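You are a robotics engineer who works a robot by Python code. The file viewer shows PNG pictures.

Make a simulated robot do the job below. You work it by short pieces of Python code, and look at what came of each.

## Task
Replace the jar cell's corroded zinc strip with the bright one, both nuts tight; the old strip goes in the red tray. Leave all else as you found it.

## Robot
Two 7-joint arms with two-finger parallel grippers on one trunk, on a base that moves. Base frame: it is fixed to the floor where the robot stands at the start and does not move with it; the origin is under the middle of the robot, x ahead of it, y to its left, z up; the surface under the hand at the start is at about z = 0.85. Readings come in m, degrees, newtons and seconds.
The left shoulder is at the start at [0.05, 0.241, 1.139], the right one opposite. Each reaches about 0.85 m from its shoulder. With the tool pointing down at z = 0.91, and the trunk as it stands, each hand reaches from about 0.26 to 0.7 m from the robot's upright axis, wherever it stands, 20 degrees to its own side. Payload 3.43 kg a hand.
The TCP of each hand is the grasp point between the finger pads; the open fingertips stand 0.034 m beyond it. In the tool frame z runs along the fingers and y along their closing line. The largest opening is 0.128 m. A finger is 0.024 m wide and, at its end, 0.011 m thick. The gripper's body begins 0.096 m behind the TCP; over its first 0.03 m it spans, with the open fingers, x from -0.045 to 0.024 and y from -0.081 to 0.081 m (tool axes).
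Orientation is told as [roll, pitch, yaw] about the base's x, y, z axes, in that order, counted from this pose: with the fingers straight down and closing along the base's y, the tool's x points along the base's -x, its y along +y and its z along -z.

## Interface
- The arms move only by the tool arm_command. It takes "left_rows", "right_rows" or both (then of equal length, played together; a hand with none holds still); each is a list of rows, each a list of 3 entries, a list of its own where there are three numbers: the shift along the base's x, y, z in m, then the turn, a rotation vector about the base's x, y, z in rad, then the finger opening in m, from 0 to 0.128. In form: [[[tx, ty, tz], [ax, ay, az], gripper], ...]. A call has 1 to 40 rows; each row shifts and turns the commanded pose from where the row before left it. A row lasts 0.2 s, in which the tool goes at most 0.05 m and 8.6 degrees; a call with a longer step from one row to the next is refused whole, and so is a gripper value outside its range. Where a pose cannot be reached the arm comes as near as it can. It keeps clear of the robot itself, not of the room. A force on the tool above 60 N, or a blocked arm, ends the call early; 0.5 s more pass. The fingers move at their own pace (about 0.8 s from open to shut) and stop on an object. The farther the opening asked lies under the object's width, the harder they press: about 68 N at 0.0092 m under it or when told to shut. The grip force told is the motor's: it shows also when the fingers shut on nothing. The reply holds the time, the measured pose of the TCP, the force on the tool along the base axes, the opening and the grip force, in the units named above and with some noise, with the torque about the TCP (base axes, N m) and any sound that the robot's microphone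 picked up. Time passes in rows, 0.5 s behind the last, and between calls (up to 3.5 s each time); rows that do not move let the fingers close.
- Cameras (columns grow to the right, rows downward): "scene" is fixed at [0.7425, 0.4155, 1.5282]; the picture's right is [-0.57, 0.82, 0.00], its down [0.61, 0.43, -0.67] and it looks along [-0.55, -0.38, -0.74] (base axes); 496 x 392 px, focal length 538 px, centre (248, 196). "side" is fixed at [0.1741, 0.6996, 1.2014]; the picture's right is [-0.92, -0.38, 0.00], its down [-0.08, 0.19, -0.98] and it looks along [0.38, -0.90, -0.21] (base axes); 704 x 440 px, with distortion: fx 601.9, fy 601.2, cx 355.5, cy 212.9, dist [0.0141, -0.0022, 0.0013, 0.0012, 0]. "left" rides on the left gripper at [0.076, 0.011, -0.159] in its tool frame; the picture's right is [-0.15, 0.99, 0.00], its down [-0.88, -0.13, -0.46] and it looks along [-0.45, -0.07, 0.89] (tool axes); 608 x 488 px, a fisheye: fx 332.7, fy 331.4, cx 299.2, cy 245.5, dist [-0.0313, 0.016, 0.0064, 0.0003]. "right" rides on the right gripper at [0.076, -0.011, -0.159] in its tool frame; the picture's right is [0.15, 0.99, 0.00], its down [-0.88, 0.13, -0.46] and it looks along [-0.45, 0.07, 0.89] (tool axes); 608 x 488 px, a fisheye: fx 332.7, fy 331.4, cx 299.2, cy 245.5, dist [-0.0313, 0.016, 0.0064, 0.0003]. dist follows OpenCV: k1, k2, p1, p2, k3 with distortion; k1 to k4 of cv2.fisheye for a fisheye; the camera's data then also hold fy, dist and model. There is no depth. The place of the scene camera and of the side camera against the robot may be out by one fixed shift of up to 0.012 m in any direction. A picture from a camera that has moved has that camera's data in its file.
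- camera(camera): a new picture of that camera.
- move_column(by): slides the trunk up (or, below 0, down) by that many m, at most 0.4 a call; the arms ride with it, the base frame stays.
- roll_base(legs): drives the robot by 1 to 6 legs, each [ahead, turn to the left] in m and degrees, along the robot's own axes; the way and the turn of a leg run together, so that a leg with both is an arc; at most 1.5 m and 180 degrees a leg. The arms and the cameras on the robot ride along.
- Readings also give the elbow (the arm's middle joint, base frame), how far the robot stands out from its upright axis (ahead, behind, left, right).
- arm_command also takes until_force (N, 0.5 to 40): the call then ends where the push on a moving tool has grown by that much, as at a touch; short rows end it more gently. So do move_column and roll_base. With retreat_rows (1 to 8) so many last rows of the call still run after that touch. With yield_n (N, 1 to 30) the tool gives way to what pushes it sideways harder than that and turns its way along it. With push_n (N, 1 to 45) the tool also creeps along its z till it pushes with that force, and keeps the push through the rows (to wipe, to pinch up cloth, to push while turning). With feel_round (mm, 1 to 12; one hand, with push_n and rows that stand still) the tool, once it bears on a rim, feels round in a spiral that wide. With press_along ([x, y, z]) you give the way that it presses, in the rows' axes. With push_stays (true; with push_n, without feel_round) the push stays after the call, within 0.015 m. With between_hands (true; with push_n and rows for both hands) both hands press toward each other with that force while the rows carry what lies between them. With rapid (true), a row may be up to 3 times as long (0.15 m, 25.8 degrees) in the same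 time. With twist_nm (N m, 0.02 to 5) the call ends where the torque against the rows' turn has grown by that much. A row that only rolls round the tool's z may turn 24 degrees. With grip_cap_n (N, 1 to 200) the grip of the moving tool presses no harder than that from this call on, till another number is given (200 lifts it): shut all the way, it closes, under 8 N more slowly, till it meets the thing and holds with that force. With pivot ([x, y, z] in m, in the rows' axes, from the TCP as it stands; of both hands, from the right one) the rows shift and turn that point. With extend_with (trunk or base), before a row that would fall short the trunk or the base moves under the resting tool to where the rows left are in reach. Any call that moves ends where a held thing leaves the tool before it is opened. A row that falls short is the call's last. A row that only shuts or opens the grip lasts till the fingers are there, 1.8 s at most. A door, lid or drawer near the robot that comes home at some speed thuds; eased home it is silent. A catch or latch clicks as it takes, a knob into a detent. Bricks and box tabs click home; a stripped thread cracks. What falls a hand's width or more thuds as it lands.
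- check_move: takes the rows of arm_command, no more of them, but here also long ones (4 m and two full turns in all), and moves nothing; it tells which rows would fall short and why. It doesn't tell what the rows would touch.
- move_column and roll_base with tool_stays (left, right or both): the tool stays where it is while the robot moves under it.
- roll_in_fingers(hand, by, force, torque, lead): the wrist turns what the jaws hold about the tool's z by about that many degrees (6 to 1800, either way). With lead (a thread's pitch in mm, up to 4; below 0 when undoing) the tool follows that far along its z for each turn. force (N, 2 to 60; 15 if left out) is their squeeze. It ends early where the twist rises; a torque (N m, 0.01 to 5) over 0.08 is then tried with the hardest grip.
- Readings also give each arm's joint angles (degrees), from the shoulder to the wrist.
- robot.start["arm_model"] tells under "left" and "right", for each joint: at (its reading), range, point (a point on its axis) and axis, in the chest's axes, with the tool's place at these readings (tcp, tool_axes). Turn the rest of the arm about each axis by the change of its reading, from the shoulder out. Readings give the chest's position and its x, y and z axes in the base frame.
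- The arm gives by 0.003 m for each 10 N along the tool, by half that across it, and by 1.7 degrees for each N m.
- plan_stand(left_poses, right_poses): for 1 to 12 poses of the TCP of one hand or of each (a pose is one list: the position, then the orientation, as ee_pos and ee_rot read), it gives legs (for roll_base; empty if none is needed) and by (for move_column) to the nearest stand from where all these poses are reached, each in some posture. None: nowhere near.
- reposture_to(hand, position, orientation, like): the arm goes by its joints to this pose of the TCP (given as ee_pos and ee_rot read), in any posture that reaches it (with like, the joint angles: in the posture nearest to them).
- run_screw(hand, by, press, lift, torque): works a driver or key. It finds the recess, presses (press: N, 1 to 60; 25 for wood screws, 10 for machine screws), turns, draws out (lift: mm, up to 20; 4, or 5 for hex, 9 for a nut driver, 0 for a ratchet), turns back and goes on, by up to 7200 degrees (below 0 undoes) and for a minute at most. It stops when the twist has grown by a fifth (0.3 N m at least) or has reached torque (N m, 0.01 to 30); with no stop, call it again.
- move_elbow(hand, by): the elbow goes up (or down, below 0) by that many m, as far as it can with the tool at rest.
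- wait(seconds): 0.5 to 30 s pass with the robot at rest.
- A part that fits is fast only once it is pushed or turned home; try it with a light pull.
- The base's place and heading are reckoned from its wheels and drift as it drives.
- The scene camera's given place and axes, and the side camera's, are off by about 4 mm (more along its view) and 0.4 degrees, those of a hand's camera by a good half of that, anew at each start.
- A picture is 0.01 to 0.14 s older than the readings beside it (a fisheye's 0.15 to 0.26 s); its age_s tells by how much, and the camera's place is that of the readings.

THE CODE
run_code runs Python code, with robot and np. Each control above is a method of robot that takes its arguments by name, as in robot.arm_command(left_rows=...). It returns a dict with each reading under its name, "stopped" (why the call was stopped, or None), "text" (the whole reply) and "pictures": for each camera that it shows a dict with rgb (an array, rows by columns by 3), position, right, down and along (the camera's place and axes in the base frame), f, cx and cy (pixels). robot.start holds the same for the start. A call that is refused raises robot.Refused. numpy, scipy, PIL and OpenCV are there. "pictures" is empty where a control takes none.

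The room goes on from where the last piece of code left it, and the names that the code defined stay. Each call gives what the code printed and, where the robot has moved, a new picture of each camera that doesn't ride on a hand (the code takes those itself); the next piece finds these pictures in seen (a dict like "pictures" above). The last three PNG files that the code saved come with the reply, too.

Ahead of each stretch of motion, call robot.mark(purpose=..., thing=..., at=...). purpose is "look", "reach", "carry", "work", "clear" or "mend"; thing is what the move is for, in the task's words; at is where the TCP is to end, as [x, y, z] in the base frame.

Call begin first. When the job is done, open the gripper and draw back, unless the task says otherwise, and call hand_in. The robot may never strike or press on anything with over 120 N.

Request:
begin()

```text
The code runs in /workdir/runs/start0.
clock: 0.0
left_ee_pos: [0.3257, 0.297, 1.0818]
left_ee_rot: [0.0, 0.0, -0.1]
left_contact_force: [0.1, -0.1, 0.7]
left_torque: [0.01, -0.03, 0.0]
left_grip_width: 0.1279
left_grip_force: 0.0
left_joint angles: [-10.2, 123.9, 33.1, 121.3, -51.4, 88.3, -136.2]
left_elbow: [0.0975, 0.4932, 1.3159]
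right_ee_pos: [0.3714, -0.0241, 1.1359]
right_ee_rot: [0.1, -0.1, -0.2]
right_contact_force: [0.1, -0.3, 0.1]
right_torque: [0.02, -0.01, 0.02]
right_grip_width: 0.128
right_grip_force: 0.1
right_joint angles: [113.2, 14.5, -74.1, 91.8, -65.5, 109.4, -95.2]
right_elbow: [0.3294, -0.3008, 1.2624]
trunk travel left (down, up): [-0.31, 0.091]
robot x, y, heading: [0.0033, 0.0022, 0.0]
stands out: [0.417, 0.28, 0.567, 0.362]
chest position: [0.0002, 0.0006, 1.1386]
chest axes: [[1.0, 0.0, 0.0], [0.0, 1.0, 0.0], [0.0, 0.0, 1.0]]
at 0 s; pictures: scene, side
```

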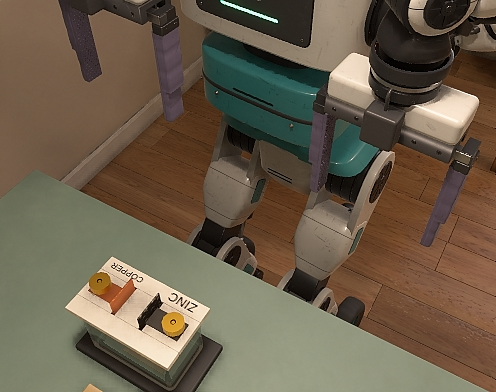

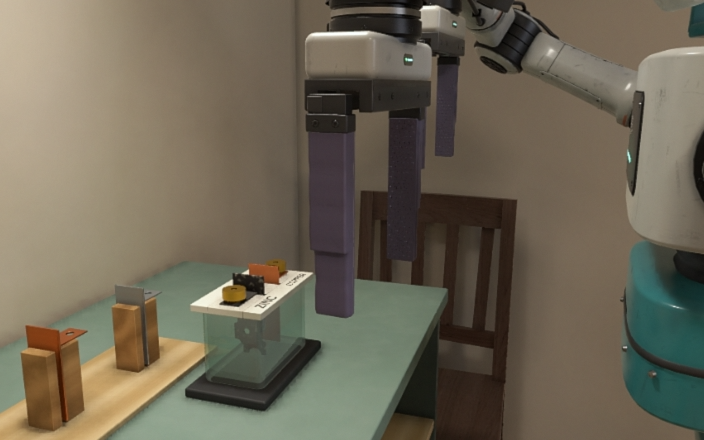

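```python
from PIL import Image
import cv2
print(robot.start.keys())
def save(p,name,s=2,crop=None):
    im=Image.fromarray(np.asarray(p['rgb']).astype('uint8'))
    if crop: im=im.crop(crop)
    im=im.resize((int(im.width*s),int(im.height*s)),Image.LANCZOS); im.save(name)
P={}
for c in ['left','right','scene','side']:
    r=robot.camera(camera=c); P[c]=r['pictures'][c]
    print(c,{k:v for k,v in P[c].items() if k!='rgb'})
save(P['left'],'l.png');save(P['right'],'r.png');save(P['side'],'s.png',4,(0,230,350,440))
print(robot.start['arm_model'])
```

```text
dict_keys(['stopped', 'text', 'clock', 'left_ee_pos', 'left_ee_rot', 'left_contact_force', 'left_torque', 'left_grip_width', 'left_grip_force', 'left_joint angles', 'left_elbow', 'right_ee_pos', 'right_ee_rot', 'right_contact_force', 'right_torque', 'right_grip_width', 'right_grip_force', 'right_joint angles', 'right_elbow', 'trunk travel left (down, up)', 'robot x, y, heading', 'stands out', 'chest position', 'chest axes', 'pictures', 'arm_model'])
left {'position': array([0.2488, 0.3077, 1.2421]), 'right': array([ 0.147 ,  0.9891, -0.001 ]), 'down': array([ 0.8811, -0.1305,  0.4546]), 'along': array([ 0.4496, -0.0677, -0.8906]), 'f': 332.7, 'cx': 299.2, 'cy': 245.5, 'fy': 331.4, 'dist': array([-0.0313,  0.016 ,  0.0064,  0.0003]), 'model': 'fisheye', 'age_s': 0.22}
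right {'position': array([ 0.2946, -0.0334,  1.2951]), 'right': array([-0.1458,  0.9894,  0.0023]), 'down': array([0.8799, 0.1285, 0.4574]), 'along': array([ 0.4523,  0.0688, -0.8892]), 'f': 332.7, 'cx': 299.2, 'cy': 245.5, 'fy': 331.4, 'dist': array([-0.0313,  0.016 ,  0.0064,  0.0003]), 'model': 'fisheye', 'age_s': 0.222}
scene {'position': array([0.7425, 0.4155, 1.5282]), 'right': array([-0.5736,  0.8191,  0.    ]), 'down': array([ 0.6077,  0.4255, -0.6706]), 'along': array([-0.5493, -0.3846, -0.7418]), 'f': 538.5, 'cx': 248.0, 'cy': 196.0, 'age_s': 0.035}
side {'position': array([0.1741, 0.6996, 1.2014]), 'right': array([-0.9231, -0.3845,  0.    ]), 'down': array([-0.0805,  0.1933, -0.9778]), 'along': array([ 0.376 , -0.9026, -0.2094]), 'f': 601.9, 'cx': 355.5, 'cy': 212.9, 'fy': 601.2, 'dist': array([ 0.0141, -0.0022,  0.0013,  0.0012,  0.    ]), 'model': 'radial', 'age_s': 0.043}
{'left': {'at': [-10.15, 123.87, 33.1, 121.32, -51.37, 88.27, -136.22], 'range': [[-66.0, 170.0], [-23.0, 147.0], [-147.0, 147.0], [2.0, 144.0], [-164.0, 164.0], [-115.0, 115.0], [-172.0, 172.0]], 'point': [[0.05, 0.1767, 0.0], [0.05, 0.2411, 0.0], [0.0591, 0.3184, 0.051], [0.0985, 0.4924, 0.176], [0.1789, 0.4371, 0.1856], [0.3261, 0.296, 0.1795], [0.3261, 0.296, 0.1245]], 'axis': [[0.0, -1.0, 0.0], [0.9843, 0.0, -0.1763], [-0.0982, -0.8303, -0.5486], [0.4149, 0.4669, -0.7809], [-0.7217, 0.6916, 0.0301], [0.6919, 0.722, -0.0002], [0.0001, 0.0002, 1.0]], 'slides': [False, False, False, False, False, False, False], 'tcp': [0.3261, 0.296, -0.0565], 'tool_axes': [[-1.0, 0.0, 0.0001], [0.0, 1.0, -0.0002], [-0.0001, -0.0002, -1.0]]}, 'right': {'at': [113.15, 14.46, -74.13, 91.77, -65.49, 109.44, -95.17], 'range': [[-66.0, 170.0], [-23.0, 147.0], [-147.0, 147.0], [2.0, 144.0], [-164.0, 164.0], [-115.0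, 115.0], [-172.0, 172.0]], 'point': [[0.05, -0.1768, 0.0], [0.05, -0.2412, 0.0], [0.1328, -0.2644, 0.0354], [0.3283, -0.2999, 0.1249], [0.3544, -0.2142, 0.1648], [0.3719, -0.0228, 0.233], [0.3719, -0.0227, 0.178]], 'axis': [[0.0, -1.0, 0.0], [0.3932, 0.0, -0.9195], [0.8903, -0.2497, 0.3807], [-0.441, -0.2649, 0.8575], [0.0858, 0.9387, 0.334], [-0.9958, 0.0911, -0.0002], [0.0003, 0.0012, -1.0]], 'slides': [False, False, False, False, False, False, False], 'tcp': [0.3719, -0.0225, -0.003], 'tool_axes': [[-1.0, 0.001, -0.0003], [0.001, 1.0, 0.0012], [0.0003, 0.0012, -1.0]]}}
at 0 s; pictures: l.png, r.png, s.png
```

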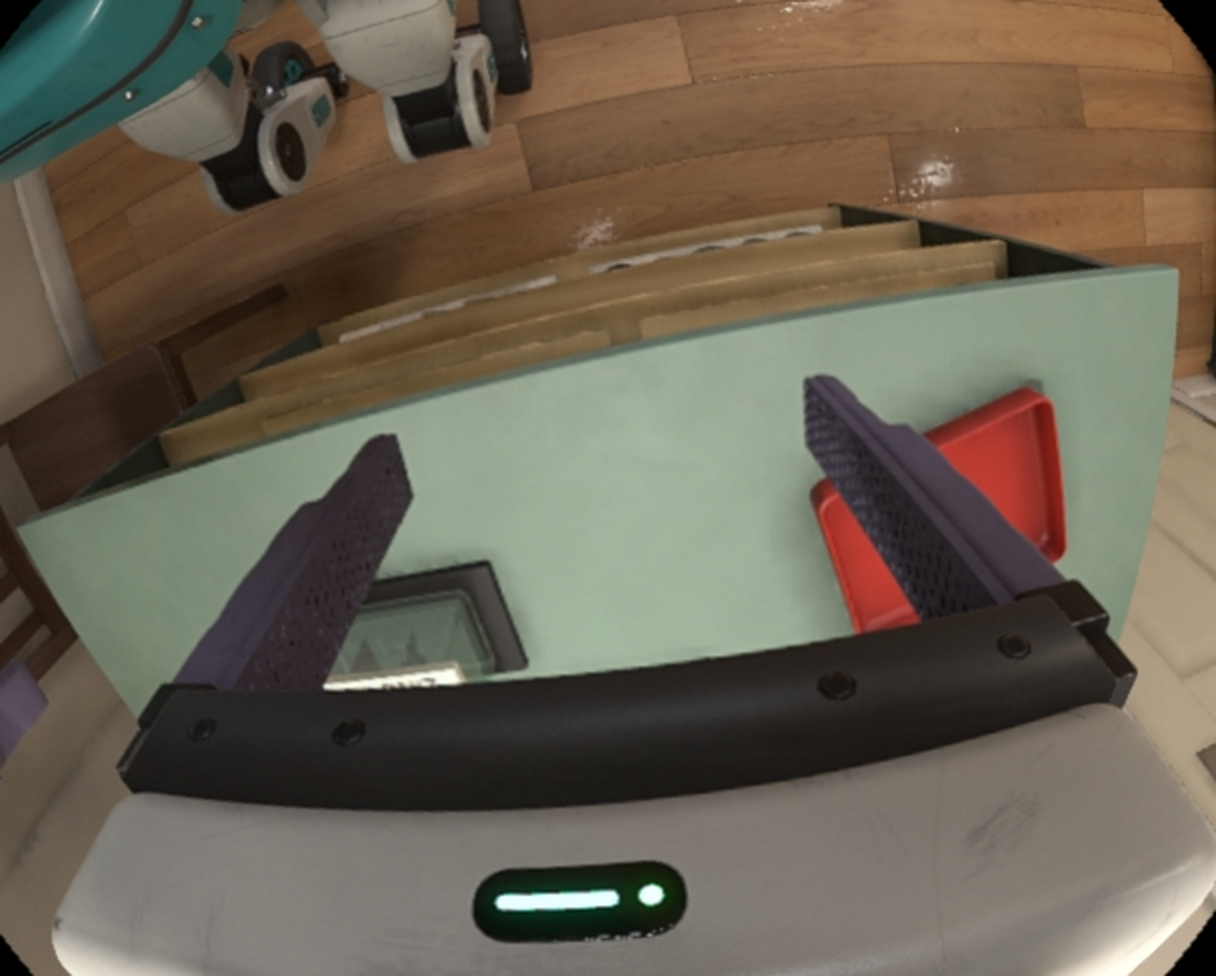

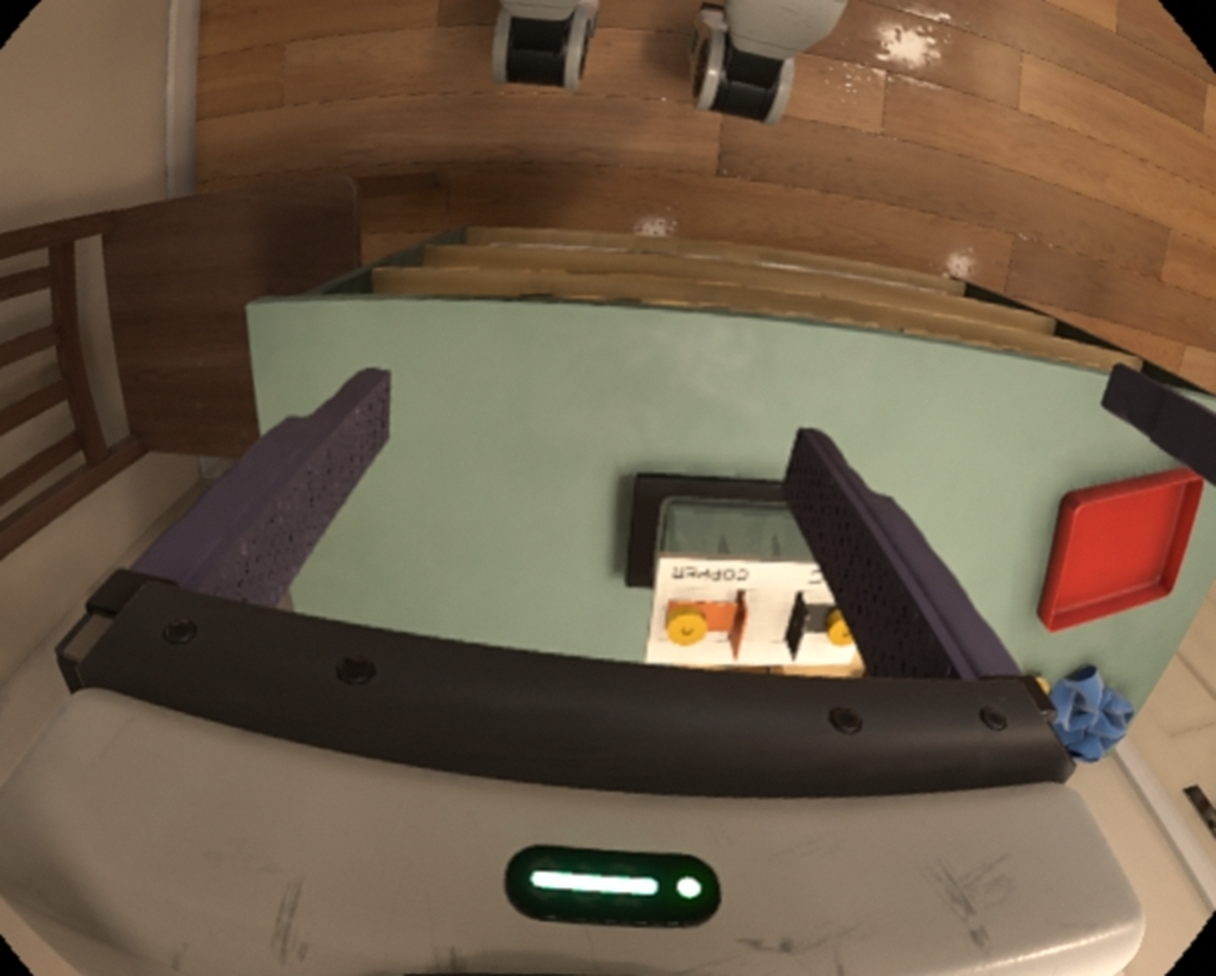

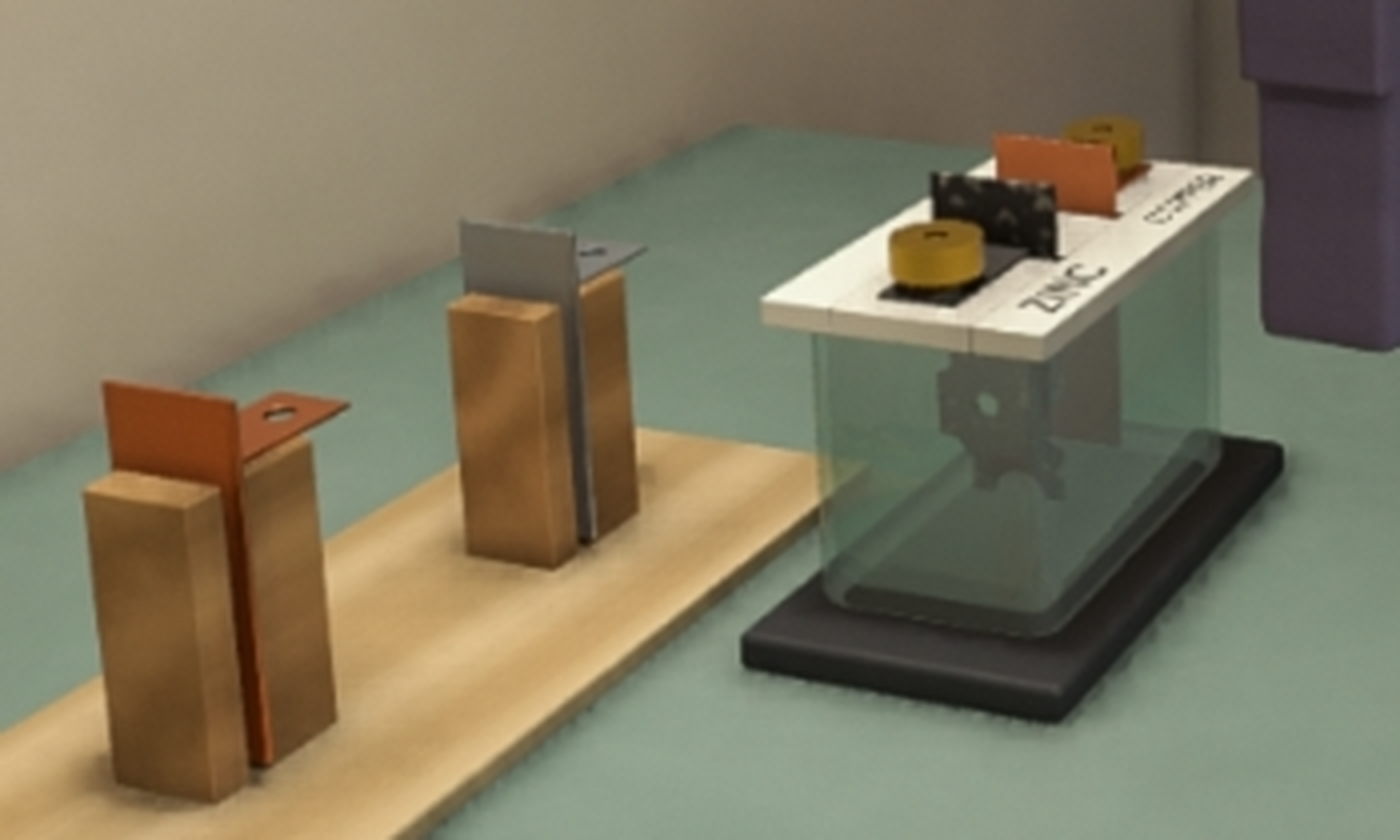

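```python
def avg(c,n=8):
    ps=[robot.camera(camera=c)['pictures'][c] for i in range(n)]
    p=dict(ps[-1]); p['rgb']=np.mean([np.asarray(q['rgb'],float) for q in ps],0)
    for k in ['position','right','down','along']: p[k]=np.mean([q[k] for q in ps],0)
    return p
def KK(p): return np.array([[p['f'],0,p['cx']],[0,p.get('fy',p['f']),p['cy']],[0,0,1.]])
def RR(p): return np.array([p['right'],p['down'],p['along']],float)
def ray(p,uv):
    a=np.array([[uv]],float); m=p.get('model')
    if m=='fisheye': x=cv2.fisheye.undistortPoints(a,KK(p),np.array(p['dist'],float))[0,0]
    elif m=='radial': x=cv2.undistortPoints(a,KK(p),np.array(p['dist'],float))[0,0]
    else: x=cv2.undistortPoints(a,KK(p),None)[0,0]
    d=RR(p).T@np.array([x[0],x[1],1.]); return np.array(p['position'],float),d/np.linalg.norm(d)
def proj(p,X):
    X=np.atleast_2d(np.array(X,float)); c=(X-p['position'])@RR(p).T; m=p.get('model')
    z=np.zeros(3)
    if m=='fisheye': return cv2.fisheye.projectPoints(c[None],z,z,KK(p),np.array(p['dist'],float))[0].reshape(-1,2)
    return cv2.projectPoints(c,z,z,KK(p),np.array(p['dist'],float) if m else None)[0].reshape(-1,2)
def onz(p,uv,z):
    o,d=ray(p,uv); return o+d*(z-o[2])/d[2]
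def tri(*obs):
    A=np.zeros((3,3));b=np.zeros(3)
    for p,uv in obs:
        o,d=ray(p,uv);M=np.eye(3)-np.outer(d,d);A+=M;b+=M@o
    X=np.linalg.solve(A,b)
    return X,[float(np.linalg.norm(np.cross(X-ray(p,uv)[0],ray(p,uv)[1]))) for p,uv in obs]
from PIL import ImageDraw
def zoom(p,name,box,s=8,step=10,pts=None,gain=1.0,lines=None):
    x0,y0,x1,y1=box
    a=np.clip(np.asarray(p['rgb'],float)*gain,0,255).astype('uint8')
    im=Image.fromarray(a).crop(box).resize(((x1-x0)*s,(y1-y0)*s),Image.BICUBIC)
    d=ImageDraw.Draw(im)
    for x in range(-(-x0//step)*step,x1,step):
        X=(x-x0+.5)*s; d.line([(X,0),(X,8)],fill=(255,255,0)); d.text((X+2,8),str(x),fill=(255,255,0))
        for y in range(-(-y0//step)*step,y1,step):
            Y=(y-y0+.5)*s; d.ellipse([X-1,Y-1,X+1,Y+1],fill=(0,255,255))
    for y in range(-(-y0//step)*step,y1,step):
        Y=(y-y0+.5)*s; d.line([(0,Y),(8,Y)],fill=(255,255,0)); d.text((10,Y-4),str(y),fill=(255,255,0))
    if pts is not None:
        for u,v in proj(p,pts):
            X=(u-x0+.5)*s;Y=(v-y0+.5)*s; d.ellipse([X-2,Y-2,X+2,Y+2],fill=(255,0,255))
    if lines is not None:
        for L in lines:
            q=proj(p,L); d.line([((u-x0+.5)*s,(v-y0+.5)*s) for u,v in q],fill=(255,0,255))
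    im.save(name)
np.set_printoptions(precision=4,suppress=True)
S0={c:avg(c) for c in ['scene','side','left','right']}
zoom(S0['scene'],'a.png',(55,245,235,392),7)
zoom(S0['side'],'b.png',(180,250,330,415),7)
zoom(S0['right'],'c.png',(305,230,455,345),8)
```

```text
at 0 s; pictures: a.png, b.png, c.png
```

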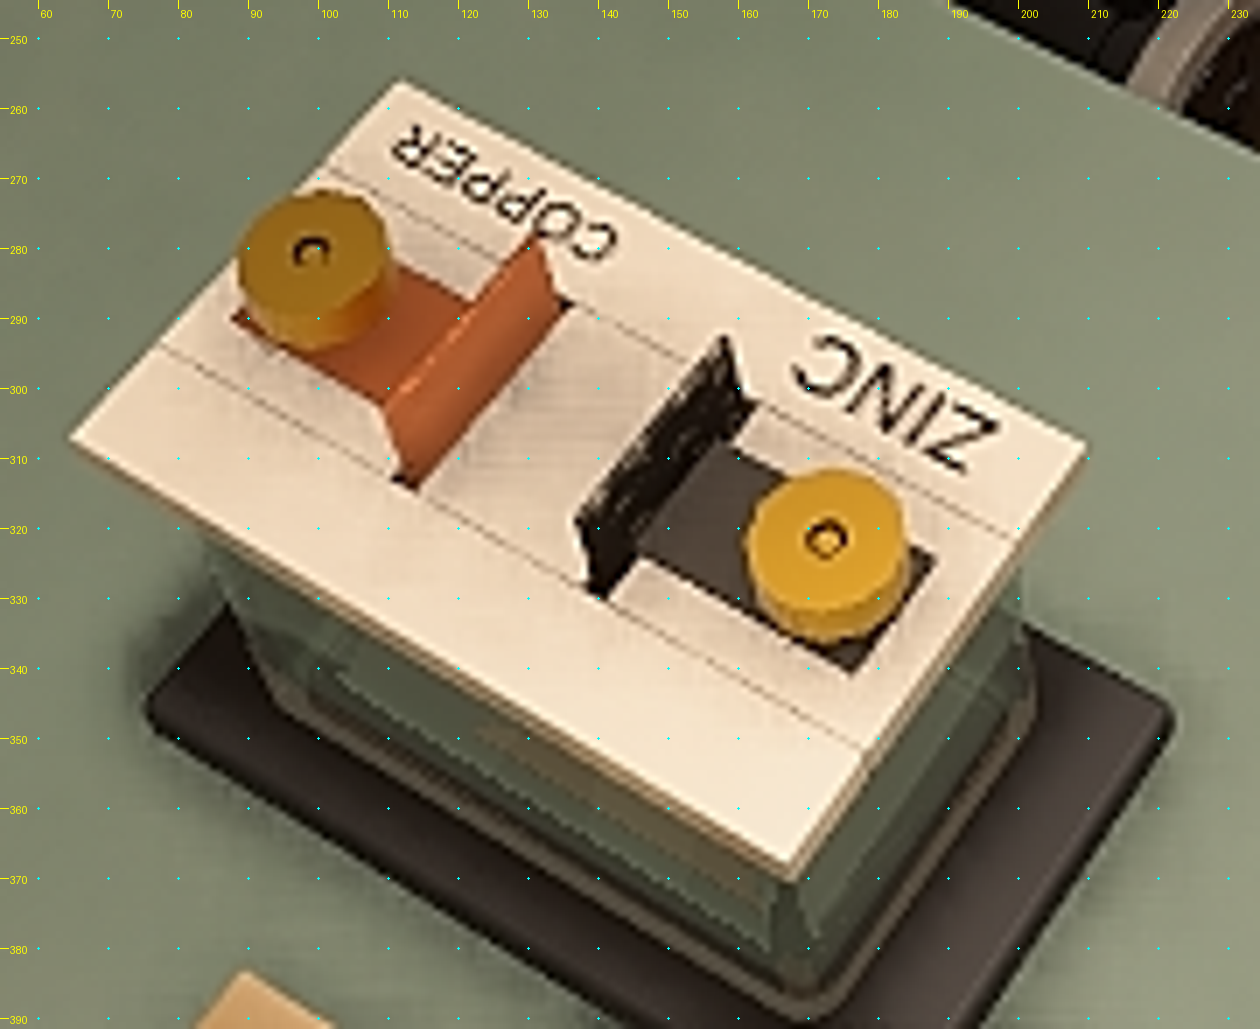

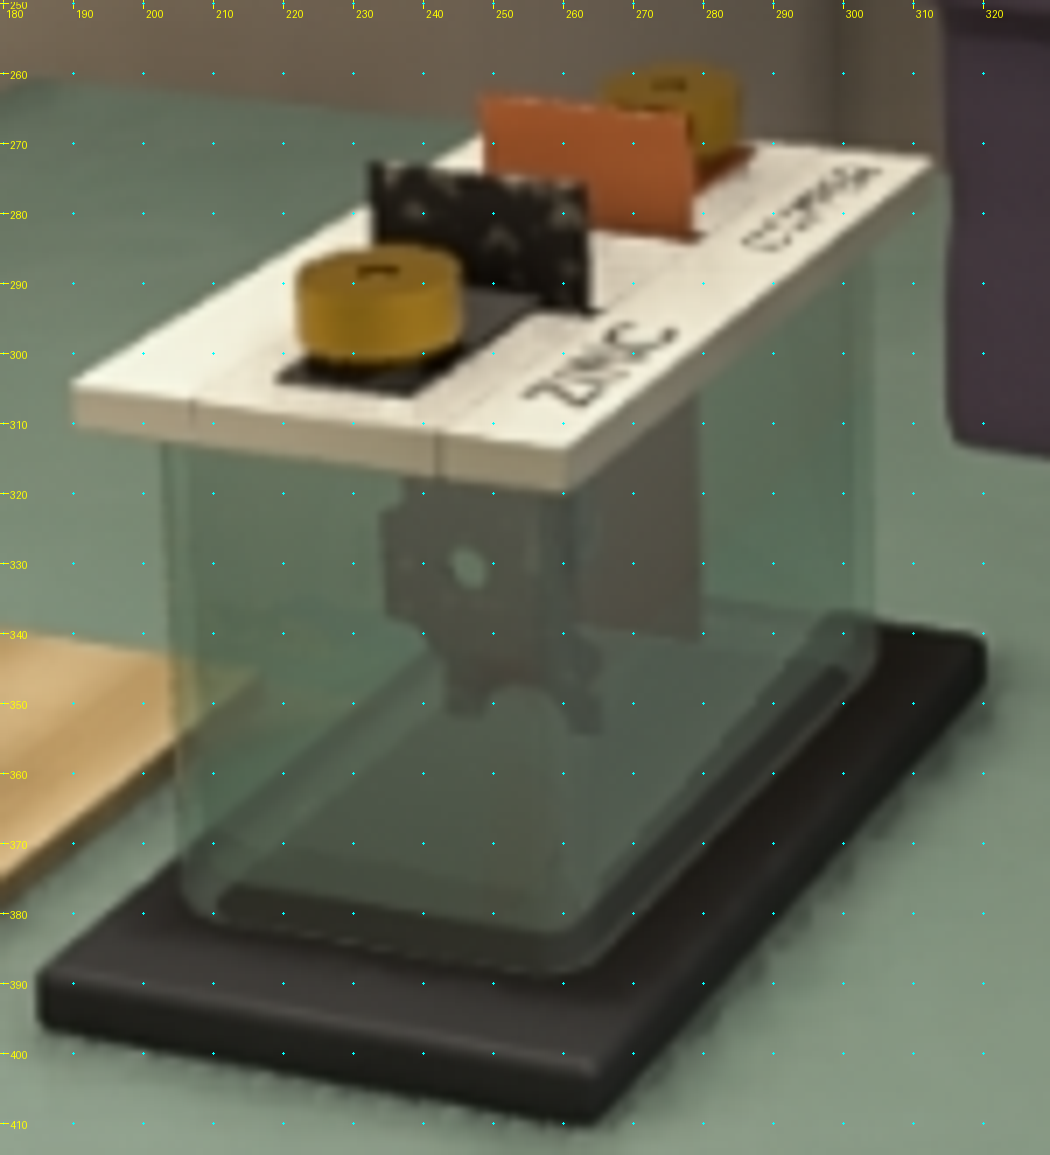

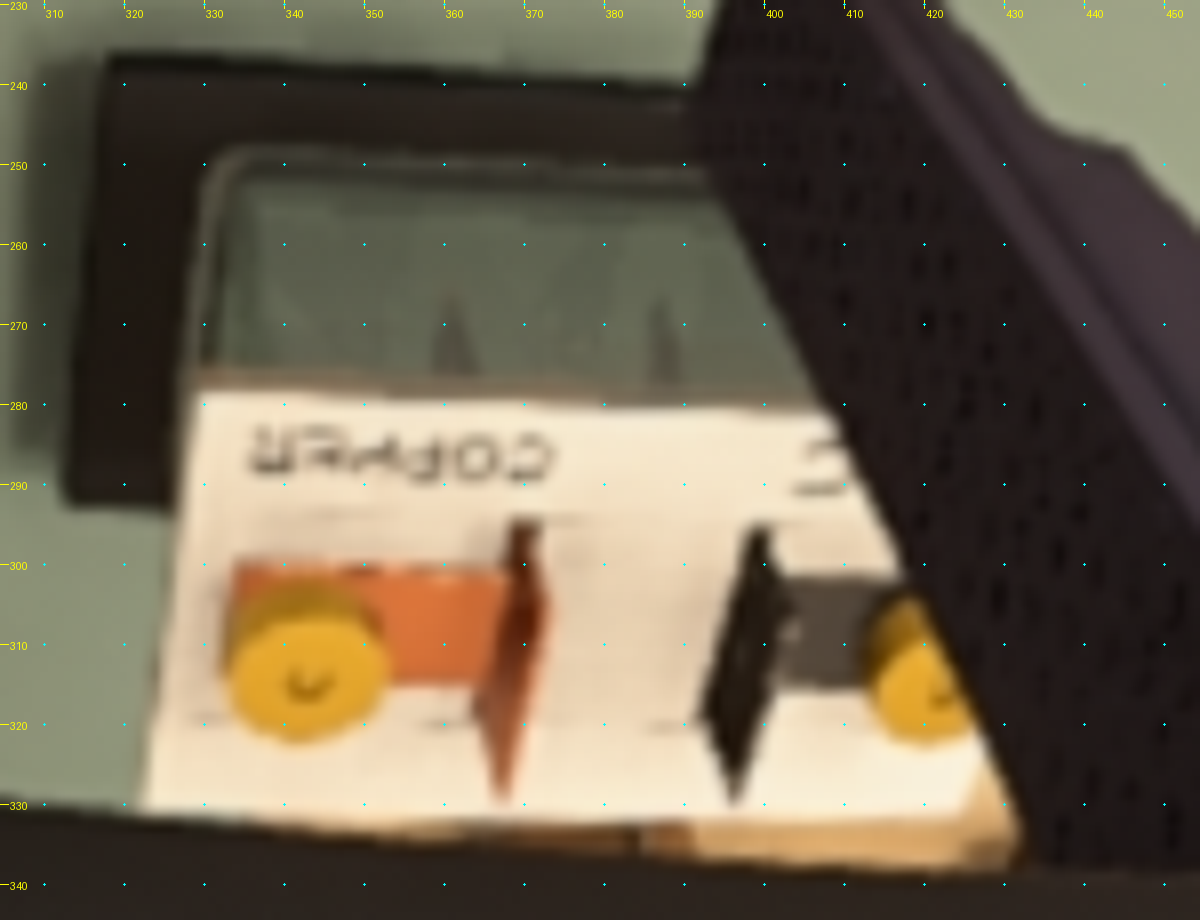

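```python
sc,sd,rc,lc=S0['scene'],S0['side'],S0['right'],S0['left']
F={'znut':[(sc,(172.5,321.4)),(sd,(233.6,288.2)),(rc,(421.5,315.8))],
'cnut':[(sc,(99,280.5)),(sd,(275.3,261.5)),(rc,(343,314.5))],
'lid_near_R':[(sc,(111.7,255.7)),(sd,(313,272.2)),(rc,(329,278.5))],
'lid_near_L':[(sc,(210,308)),(sd,(260.5,313.5))],
'lid_far_L':[(sc,(167.3,367.6)),(sd,(189.5,304.3))],
'zn_top_near':[(sc,(158,292.5)),(sd,(263.2,275.5))],
'zn_top_far':[(sc,(136.5,318.7)),(sd,(232.3,272.7)),(rc,(396.3,330.5))],
'cu_top_near':[(sc,(131,277.7)),(sd,(277.8,265.7))],
'cu_top_far':[(sc,(109,302.7)),(sd,(248.3,263)),(rc,(367.2,330.3))],
'zn_slot_near':[(sc,(161.5,301.5)),(sd,(264.7,294)),(rc,(399.3,295))],
'cu_slot_near':[(sc,(135.3,287)),(sd,(279.5,283.3)),(rc,(370,294.3))],
'tab_near':[(sc,(188.3,324.3)),(sd,(238.3,305.8))],
'tab_far':[(sc,(176.3,340.7)),(sd,(218.8,303.7))],
}
for k,v in F.items():
    print(k,tri(*v[:2]), tri(*v) if len(v)>2 else '')
zoom(sd,'b.png',(10,275,180,440),7)
```

```text
znut (array([0.5416, 0.17  , 0.9807]), [0.001681308634008977, 0.0016813086340088344]) (array([0.5403, 0.1674, 0.9769]), [0.0022779037910877604, 0.004133770854265799, 0.003850453038081027])
cnut (array([0.5507, 0.0624, 0.9806]), [0.0011885496958499763, 0.0011885496958499212]) (array([0.549 , 0.0601, 0.9772]), [0.0016049684008384271, 0.004057203586016669, 0.004230642230565053])
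lid_near_R (array([0.5093, 0.0386, 0.9647]), [0.0008625904318650975, 0.0008625904318652288]) (array([0.5076, 0.0357, 0.9614]), [0.0014398104293268255, 0.003762406536951004, 0.003780861291342306])
lid_near_L (array([0.4967, 0.188 , 0.9646]), [0.001485706568603189, 0.0014857065686033376]) 
lid_far_L (array([0.5824, 0.195 , 0.965 ]), [0.0015661855528185742, 0.0015661855528184914]) 
zn_top_near (array([0.5249, 0.1346, 0.9868]), [0.0014845567845222817, 0.0014845567845221859]) 
zn_top_far (array([0.5646, 0.1374, 0.9862]), [0.0013085293595924109, 0.0013085293595925507]) (array([0.5631, 0.1356, 0.9831]), [0.0016504037488441951, 0.0036515310923894272, 0.0036867251079736527])
cu_top_near (array([0.5282, 0.0949, 0.987 ]), [0.0011653354915271614, 0.0011653354915273102]) 
cu_top_far (array([0.5678, 0.0977, 0.9867]), [0.0010510450109134076, 0.0010510450109134071]) (array([0.5663, 0.0957, 0.9833]), [0.0014001169806131498, 0.003823854202462248, 0.003961354836232276])
zn_slot_near (array([0.5233, 0.1351, 0.965 ]), [0.0014183646556332463, 0.0014183646556329818]) (array([0.5216, 0.1324, 0.9611]), [0.002068306604532352, 0.004334184418759603, 0.0042467771586641835])
cu_slot_near (array([0.5264, 0.0955, 0.9651]), [0.0013371831135636633, 0.001337183113563505]) (array([0.5247, 0.0926, 0.9613]), [0.0019577335741620713, 0.004243304099231185, 0.004158985012332481])
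tab_near (array([0.5287, 0.181 , 0.9661]), [0.0015243695856897495, 0.0015243695856896513]) 
tab_far (array([0.5525, 0.1829, 0.9658]), [0.0014426419848865486, 0.0014426419848865633])
at 0 s; pictures: b.png
```

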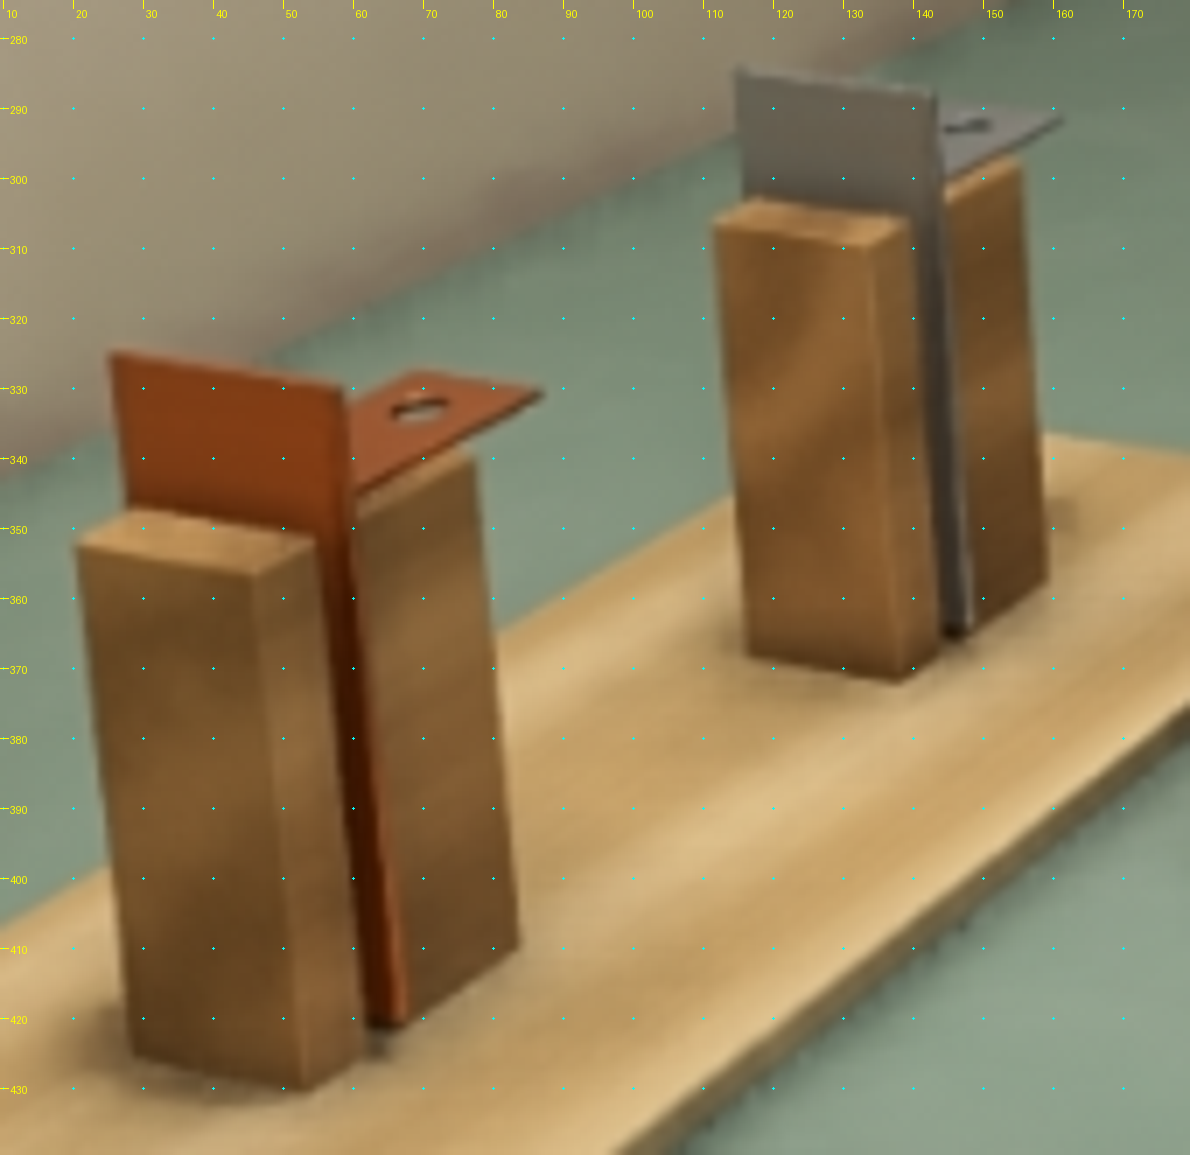

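```python
from scipy.spatial.transform import Rotation as Rot
R0=np.diag([-1.,1,-1])
def toolR(rot): return Rot.from_euler('xyz',rot,degrees=True).as_matrix()@R0
def finger_lines(pos,rot,w):
    R=toolR(rot);L=[]
    for s in (1,-1):
        c=[[-.012,s*w/2,.034],[.012,s*w/2,.034],[.012,s*(w/2+.011),.034],[-.012,s*(w/2+.011),.034],[-.012,s*w/2,.034]]
        L.append(np.array(pos)+np.array(c)@R.T)
        for q in c[:4]:
            L.append(np.array(pos)+np.array([q,[q[0],q[1],0]])@R.T)
    return L
st=robot.start
FL=finger_lines(st['left_ee_pos'],st['left_ee_rot'],.128)+finger_lines(st['right_ee_pos'],st['right_ee_rot'],.128)
zoom(sd,'a.png',(295,110,475,330),5,lines=FL,gain=1.5)
zoom(sc,'b.png',(50,30,480,260),3,step=20,lines=FL,gain=1.3)
print('board corner',tri((sc,(89.5,383)),(sd,(217,346))))
print('base corner top',tri((sc,(221,346.5)),(sd,(265,402))))
Xb=tri((sc,(221,346.5)),(sd,(265,402)))[0]
o,d=ray(sd,(265,410.5)); print('table z',o+d*(Xb[1]-o[1])/d[1])
for z in (0.86,0.865,0.87):
    print(z,[onz(sd,uv,z) for uv in [(138.5,372),(116.5,368),(159.5,357),(53.5,430.5),(28.5,425),(84,410)]])
print('tray',[onz(lc,np.array(uv)/2,0.87) for uv in [(812,485),(1045,385),(1066,555)]],[onz(rc,np.array(uv)/2,0.87) for uv in [(1062,493),(1203,468),(1172,592),(1042,632)]])
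print('edge',[onz(rc,np.array(uv)/2,0.85) for uv in [(250,304),(600,306),(900,335)]],[onz(lc,np.array(uv)/2,0.85) for uv in [(600,360),(1175,270)]])
print('wheels',[onz(rc,np.array(uv)/2,0.1) for uv in [(540,88),(740,118)]])
print('cloth',onz(rc,(545,355),0.87))
```

```text
board corner (array([0.6265, 0.0891, 0.864 ]), [0.0008586282575252968, 0.0008586282575252764])
base corner top (array([0.4912, 0.1954, 0.8674]), [0.002436406385748872, 0.0024364063857488737])
table z [0.4891 0.1954 0.8595]
0.86 [array([0.676 , 0.1785, 0.86  ]), array([0.7085, 0.1804, 0.86  ]), array([0.6803, 0.136 , 0.86  ]), array([0.6659, 0.3097, 0.86  ]), array([0.698, 0.312, 0.86 ]), array([0.6683, 0.2688, 0.86  ])]
0.865 [array([0.6687, 0.1861, 0.865 ]), array([0.7007, 0.188 , 0.865 ]), array([0.6729, 0.1443, 0.865 ]), array([0.6587, 0.3154, 0.865 ]), array([0.6903, 0.3177, 0.865 ]), array([0.6611, 0.2751, 0.865 ])]
0.87 [array([0.6613, 0.1937, 0.87  ]), array([0.6928, 0.1956, 0.87  ]), array([0.6654, 0.1526, 0.87  ]), array([0.6515, 0.3211, 0.87  ]), array([0.6826, 0.3233, 0.87  ]), array([0.6539, 0.2814, 0.87  ])]
tray [array([0.4526, 0.4172, 0.87  ]), array([0.4001, 0.5978, 0.87  ]), array([0.5515, 0.6504, 0.87  ])] [array([0.4538, 0.4034, 0.87  ]), array([0.3961, 0.6022, 0.87  ]), array([0.5446, 0.6607, 0.87  ]), array([0.6056, 0.469 , 0.87  ])]
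edge [array([ 0.4036, -0.2771,  0.85  ]), array([ 0.3814, -0.0184,  0.85  ]), array([0.3609, 0.2015, 0.85  ])] [array([0.3579, 0.2921, 0.85  ]), array([0.3209, 0.7495, 0.85  ])]
wheels [array([ 0.1422, -0.1546,  0.1   ]), array([0.1381, 0.1968, 0.1   ])]
cloth [0.724  0.6414 0.87  ]
at 0 s; pictures: a.png, b.png
```

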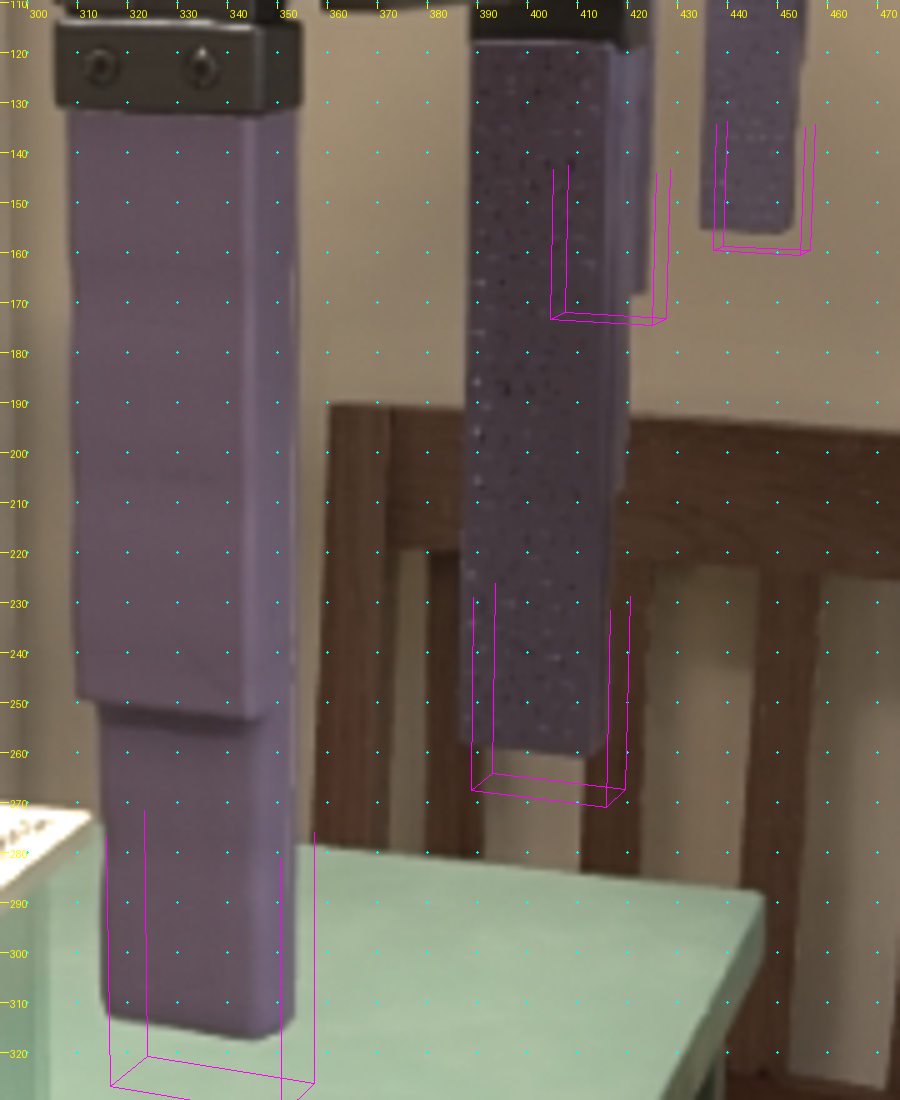

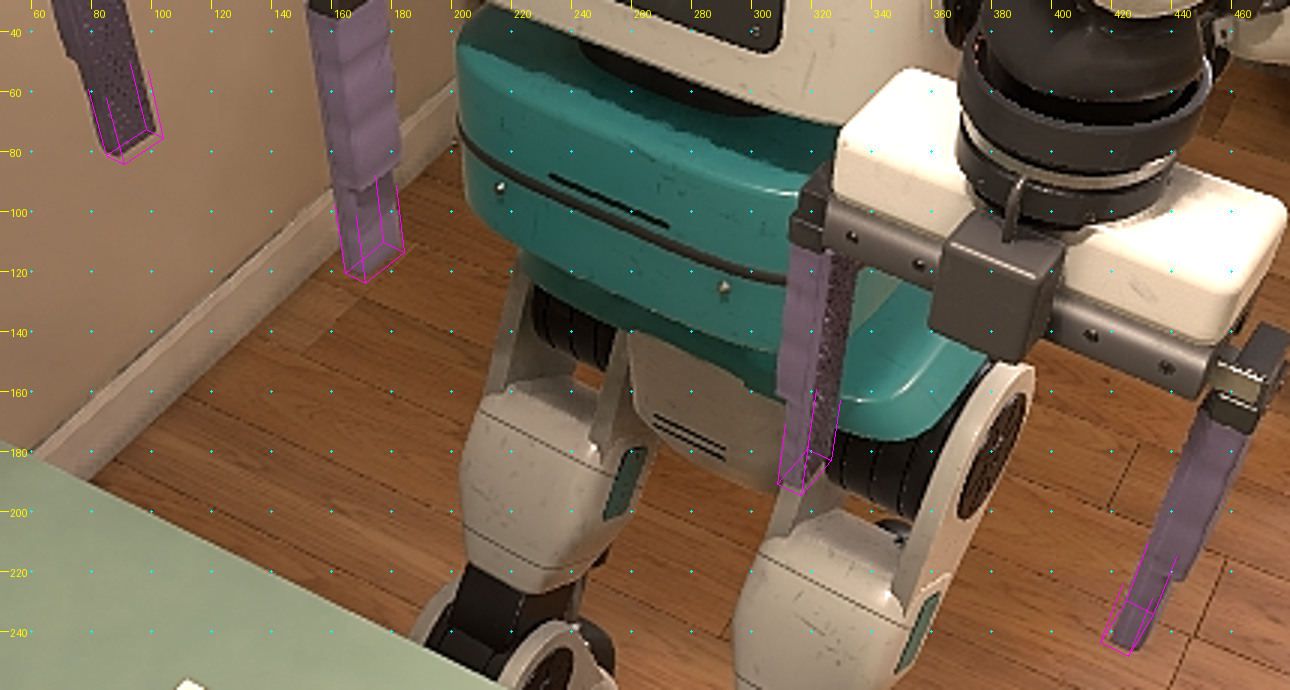

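```python
from scipy.optimize import least_squares
AM=robot.start['arm_model']
def fk(hand,q,full=False):
    m=AM[hand];R=np.eye(3);t=np.zeros(3);pts=[]
    for i in range(7):
        a=np.array(m['axis'][i]);a=a/np.linalg.norm(a);p=np.array(m['point'][i])
        pts.append(R@p+t)
        Ri=Rot.from_rotvec(a*np.radians(q[i]-m['at'][i])).as_matrix();ti=p-Ri@p
        t=R@ti+t;R=R@Ri
    out=(R@np.array(m['tcp'])+t,R@np.array(m['tool_axes']).T)
    return out+(pts,) if full else out
def ik(hand,pos,rot,chest,q0):
    rg=np.array(AM[hand]['range']);Rt=toolR(rot);pt=np.array(pos)-chest
    def f(q):
        p,R=fk(hand,q);return np.r_[(p-pt)*1000,np.degrees(Rot.from_matrix(R@Rt.T).as_rotvec())*3,(q-q0)*0.003]
    s=least_squares(f,np.clip(q0,rg[:,0]+.1,rg[:,1]-.1),bounds=(rg[:,0],rg[:,1]))
    return s.x,np.linalg.norm(s.fun[:6])
o,d=ray(sd,(129,286)); print('spare top',o+d*(0.168-o[1])/d[1])
Lp=[[0.543,0.133,0.995,0,0,4],[0.543,0.133,1.10,0,0,4],[0.5,0.53,0.95,0,0,4],[0.685,0.165,0.98,0,0,-176],[0.685,0.165,1.1,0,0,-176]]
Rp=[[0.54,0.167,0.995,0,0,4],[0.549,0.06,0.995,0,0,4],[0.54,0.167,1.05,0,0,4]]
print(robot.plan_stand(left_poses=Lp,right_poses=Rp))
for dx in (0.08,0.12):
  for dz in (0,0.08):
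    ch=np.array([dx,0,1.1386+dz]);print('--',dx,dz)
    for p in Lp:
        q,e=ik('left',p[:3],p[3:],ch,np.array(st['left_joint angles']));
        if e>1: q,e=ik('left',p[:3],p[3:],ch,np.array([50,80,30,60,0,80,30.]))
        print('L',p,q.round(0),round(e,1),fk('left',q,True)[2][3]+ch)
    for p in Rp:
        q,e=ik('right',p[:3],p[3:],ch,np.array(st['right_joint angles']));print('R',p,q.round(0),round(e,1))
```

```text
spare top [0.6902 0.168  0.9641]
{'stopped': None, 'text': 'legs: [[0.0, 63.4], [0.1677, 0.0], [0.0, -78.4]]\nby: 0.0', 'legs': [[0.0, 63.4], [0.1677, 0.0], [0.0, -78.4]], 'by': 0.0, 'pictures': {}}
-- 0.08 0
L [0.543, 0.133, 0.995, 0, 0, 4] [  82.   28.  -62.   96.  -95.  114. -111.] 0.0 [0.4096 0.3729 1.1084]
L [0.543, 0.133, 1.1, 0, 0, 4] [ 102.   27.  -71.   87.  -79.  115. -112.] 0.0 [0.406  0.3668 1.2058]
L [0.5, 0.53, 0.95, 0, 0, 4] [ -31.  109.   23.   86.  -73.   82. -172.] 0.0 [0.2015 0.5316 1.2221]
L [0.685, 0.165, 0.98, 0, 0, -176] [  89.   16.  -69.   52. -104.  106.   38.] 0.0 [0.4329 0.3099 1.1395]
L [0.685, 0.165, 1.1, 0, 0, -176] [ 104.    9.  -70.   35. -100.  114.   30.] 0.0 [0.4287 0.2698 1.2189]
R [0.54, 0.167, 0.995, 0, 0, 4] [ 103.  -23.  -90.   43.  -78.   95. -118.] 2.1
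R [0.549, 0.06, 0.995, 0, 0, 4] [ 101.   -1.  -87.   69.  -81.   96. -113.] 0.0
R [0.54, 0.167, 1.05, 0, 0, 4] [ 110.  -23.  -90.   40.  -72.   97. -119.] 6.6
-- 0.08 0.08
L [0.543, 0.133, 0.995, 0, 0, 4] [  75.   31.  -68.   99. -101.  106. -112.] 0.0 [0.3977 0.3842 1.1526]
L [0.543, 0.133, 1.1, 0, 0, 4] [  86.   28.  -63.   95.  -91.  115. -111.] 0.0 [0.4115 0.372  1.2096]
L [0.5, 0.53, 0.95, 0, 0, 4] [ -41.  110.   20.   87.  -73.   69. -172.] 0.0 [0.2178 0.5305 1.2896]
L [0.685, 0.165, 0.98, 0, 0, -176] [  80.   17.  -69.   55. -108.   99.   38.] 0.0 [0.4283 0.3162 1.1755]
L [0.685, 0.165, 1.1, 0, 0, -176] [  93.   15.  -69.   49. -103.  109.   36.] 0.0 [0.4336 0.3018 1.244 ]
R [0.54, 0.167, 0.995, 0, 0, 4] [  94.  -23.  -94.   45.  -84.   89. -116.] 0.0
R [0.549, 0.06, 0.995, 0, 0, 4] [  93.   -0.  -92.   72.  -86.   89. -112.] 0.0
R [0.54, 0.167, 1.05, 0, 0, 4] [  99.  -23.  -90.   44.  -81.   93. -117.] 0.8
-- 0.12 0
L [0.543, 0.133, 0.995, 0, 0, 4] [ -58.  147.   67.  106.  -65.   80. -111.] 0.0 [0.402  0.3945 1.2769]
L [0.543, 0.133, 1.1, 0, 0, 4] [ -62.  147.   90.   97.  -65.  102. -110.] 0.2 [0.4091 0.3932 1.2658]
L [0.5, 0.53, 0.95, 0, 0, 4] [ -10.  100.   10.   95.  -80.   88. -169.] 0.0 [0.1998 0.5457 1.1915]
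L [0.685, 0.165, 0.98, 0, 0, -176] [  85.   23.  -65.   69. -104.  110.   47.] 0.0 [0.4627 0.3433 1.1201]
L [0.685, 0.165, 1.1, 0, 0, -176] [103.  19. -72.  56. -92. 115.  43.] 0.0 [0.4614 0.3215 1.2099]
R [0.54, 0.167, 0.995, 0, 0, 4] [ 103.  -20.  -88.   55.  -79.   95. -108.] 0.0
R [0.549, 0.06, 0.995, 0, 0, 4] [ 101.    2.  -86.   80.  -80.   96. -105.] 0.0
R [0.54, 0.167, 1.05, 0, 0, 4] [ 108.  -21.  -84.   50.  -76.  100. -111.] 0.0
-- 0.12 0.08
L [0.543, 0.133, 0.995, 0, 0, 4] [  72.   33.  -65.  109. -101.  108. -106.] 0.0 [0.428  0.396  1.1417]
L [0.543, 0.133, 1.1, 0, 0, 4] [ -56.  147.   69.  104.  -63.   83. -112.] 0.0 [0.3972 0.3943 1.3649]
L [0.5, 0.53, 0.95, 0, 0, 4] [ -22.  100.    8.   96.  -82.   75. -169.] 0.0 [0.2099 0.5459 1.2632]
L [0.685, 0.165, 0.98, 0, 0, -176] [  76.   24.  -66.   71. -109.  103.   46.] 0.0 [0.4546 0.3487 1.1562]
L [0.685, 0.165, 1.1, 0, 0, -176] [  89.   21.  -65.   66. -101.  113.   46.] 0.0 [0.4653 0.3372 1.2243]
R [0.54, 0.167, 0.995, 0, 0, 4] [  94.  -19.  -93.   59.  -84.   88. -106.] 0.0
R [0.549, 0.06, 0.995, 0, 0, 4] [  93.    2.  -92.   83.  -86.   89. -103.] 0.0
R [0.54, 0.167, 1.05, 0, 0, 4] [ 100.  -19.  -89.   57.  -81.   93. -107.] 0.0
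at 0 s; pictures: scene, side
```

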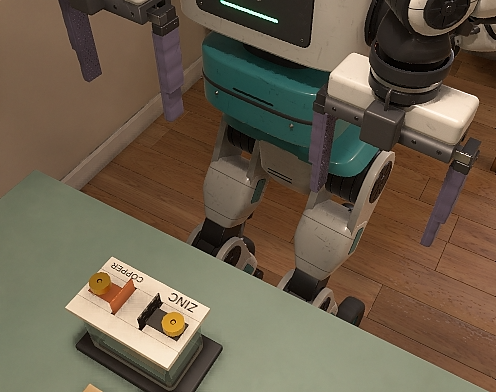

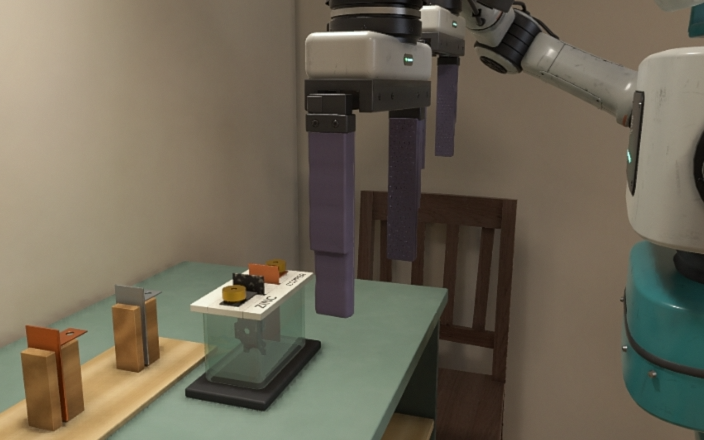

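```python
print('foot',tri((rc,(370,59)),(lc,(220,77))), tri((rc,(270,44)),(lc,(122,104))))
print('knee',tri((sc,(322,250)),(lc,(197,40))))
def seq(start,pts,g=0.04):
    rows=[];p=np.array(start[:3],float);y=start[3]
    for q in pts:
        rows.append([list(np.array(q[:3])-p),[0,0,float(np.radians(q[3]-y))],g]);p=np.array(q[:3]);y=q[3]
    return rows
for dx in (0.12,):
    Ls=list(np.array(st['left_ee_pos'])+[dx,0,0])+[0];Rs=list(np.array(st['right_ee_pos'])+[dx,0,0])+[0]
    Lw=[[.52,.42,1.1,0],[.52,.42,1.1,0],[.52,.42,1.1,0],[.543,.133,1.05,4],[.543,.133,.995,4],[.543,.133,1.1,4],[.5,.5,.96,4],[.6,.33,1.08,-86],[.688,.165,1.03,-176],[.688,.165,.975,-176],[.688,.165,1.1,-176],[.61,.15,1.1,-86],[.543,.133,1.1,4],[.543,.133,.995,4]]
    Rw=[[.54,.167,1.05,4],[.54,.167,.995,4],[.54,.167,1.04,4]]+[[.5,-.12,1.06,4]]*11
    print(robot.check_move(left_rows=seq(Ls,Lw),right_rows=seq(Rs,Rw))['text'])
```

```text
foot (array([0.1829, 0.1295, 0.4491]), [0.0009192662982039127, 0.0009192662982039169]) (array([ 0.1875, -0.115 ,  0.4946]), [0.005015829809601407, 0.005015829809601416])
knee (array([0.1173, 0.1526, 0.6388]), [0.010306078983394144, 0.010306078983394086])
left hand would fall short: row 6, 8, 9, 10, 11, 12, 13 (row 6: joint 1, 2 at its end (1 is at the shoulder); short by 0.008 m and 0.0 degrees; another posture of the arm reaches the last pose; with extend_with the robot looks for a place from which the rows are in reach)
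right hand would fall short: row 1, 2, 3 (row 1: the arm would meet the robot's body; short by 0.024 m and 0.0 degrees; another posture of the arm reaches the last pose; with extend_with the robot looks for a place from which the rows are in reach)
at 0 s; pictures: scene, side
```

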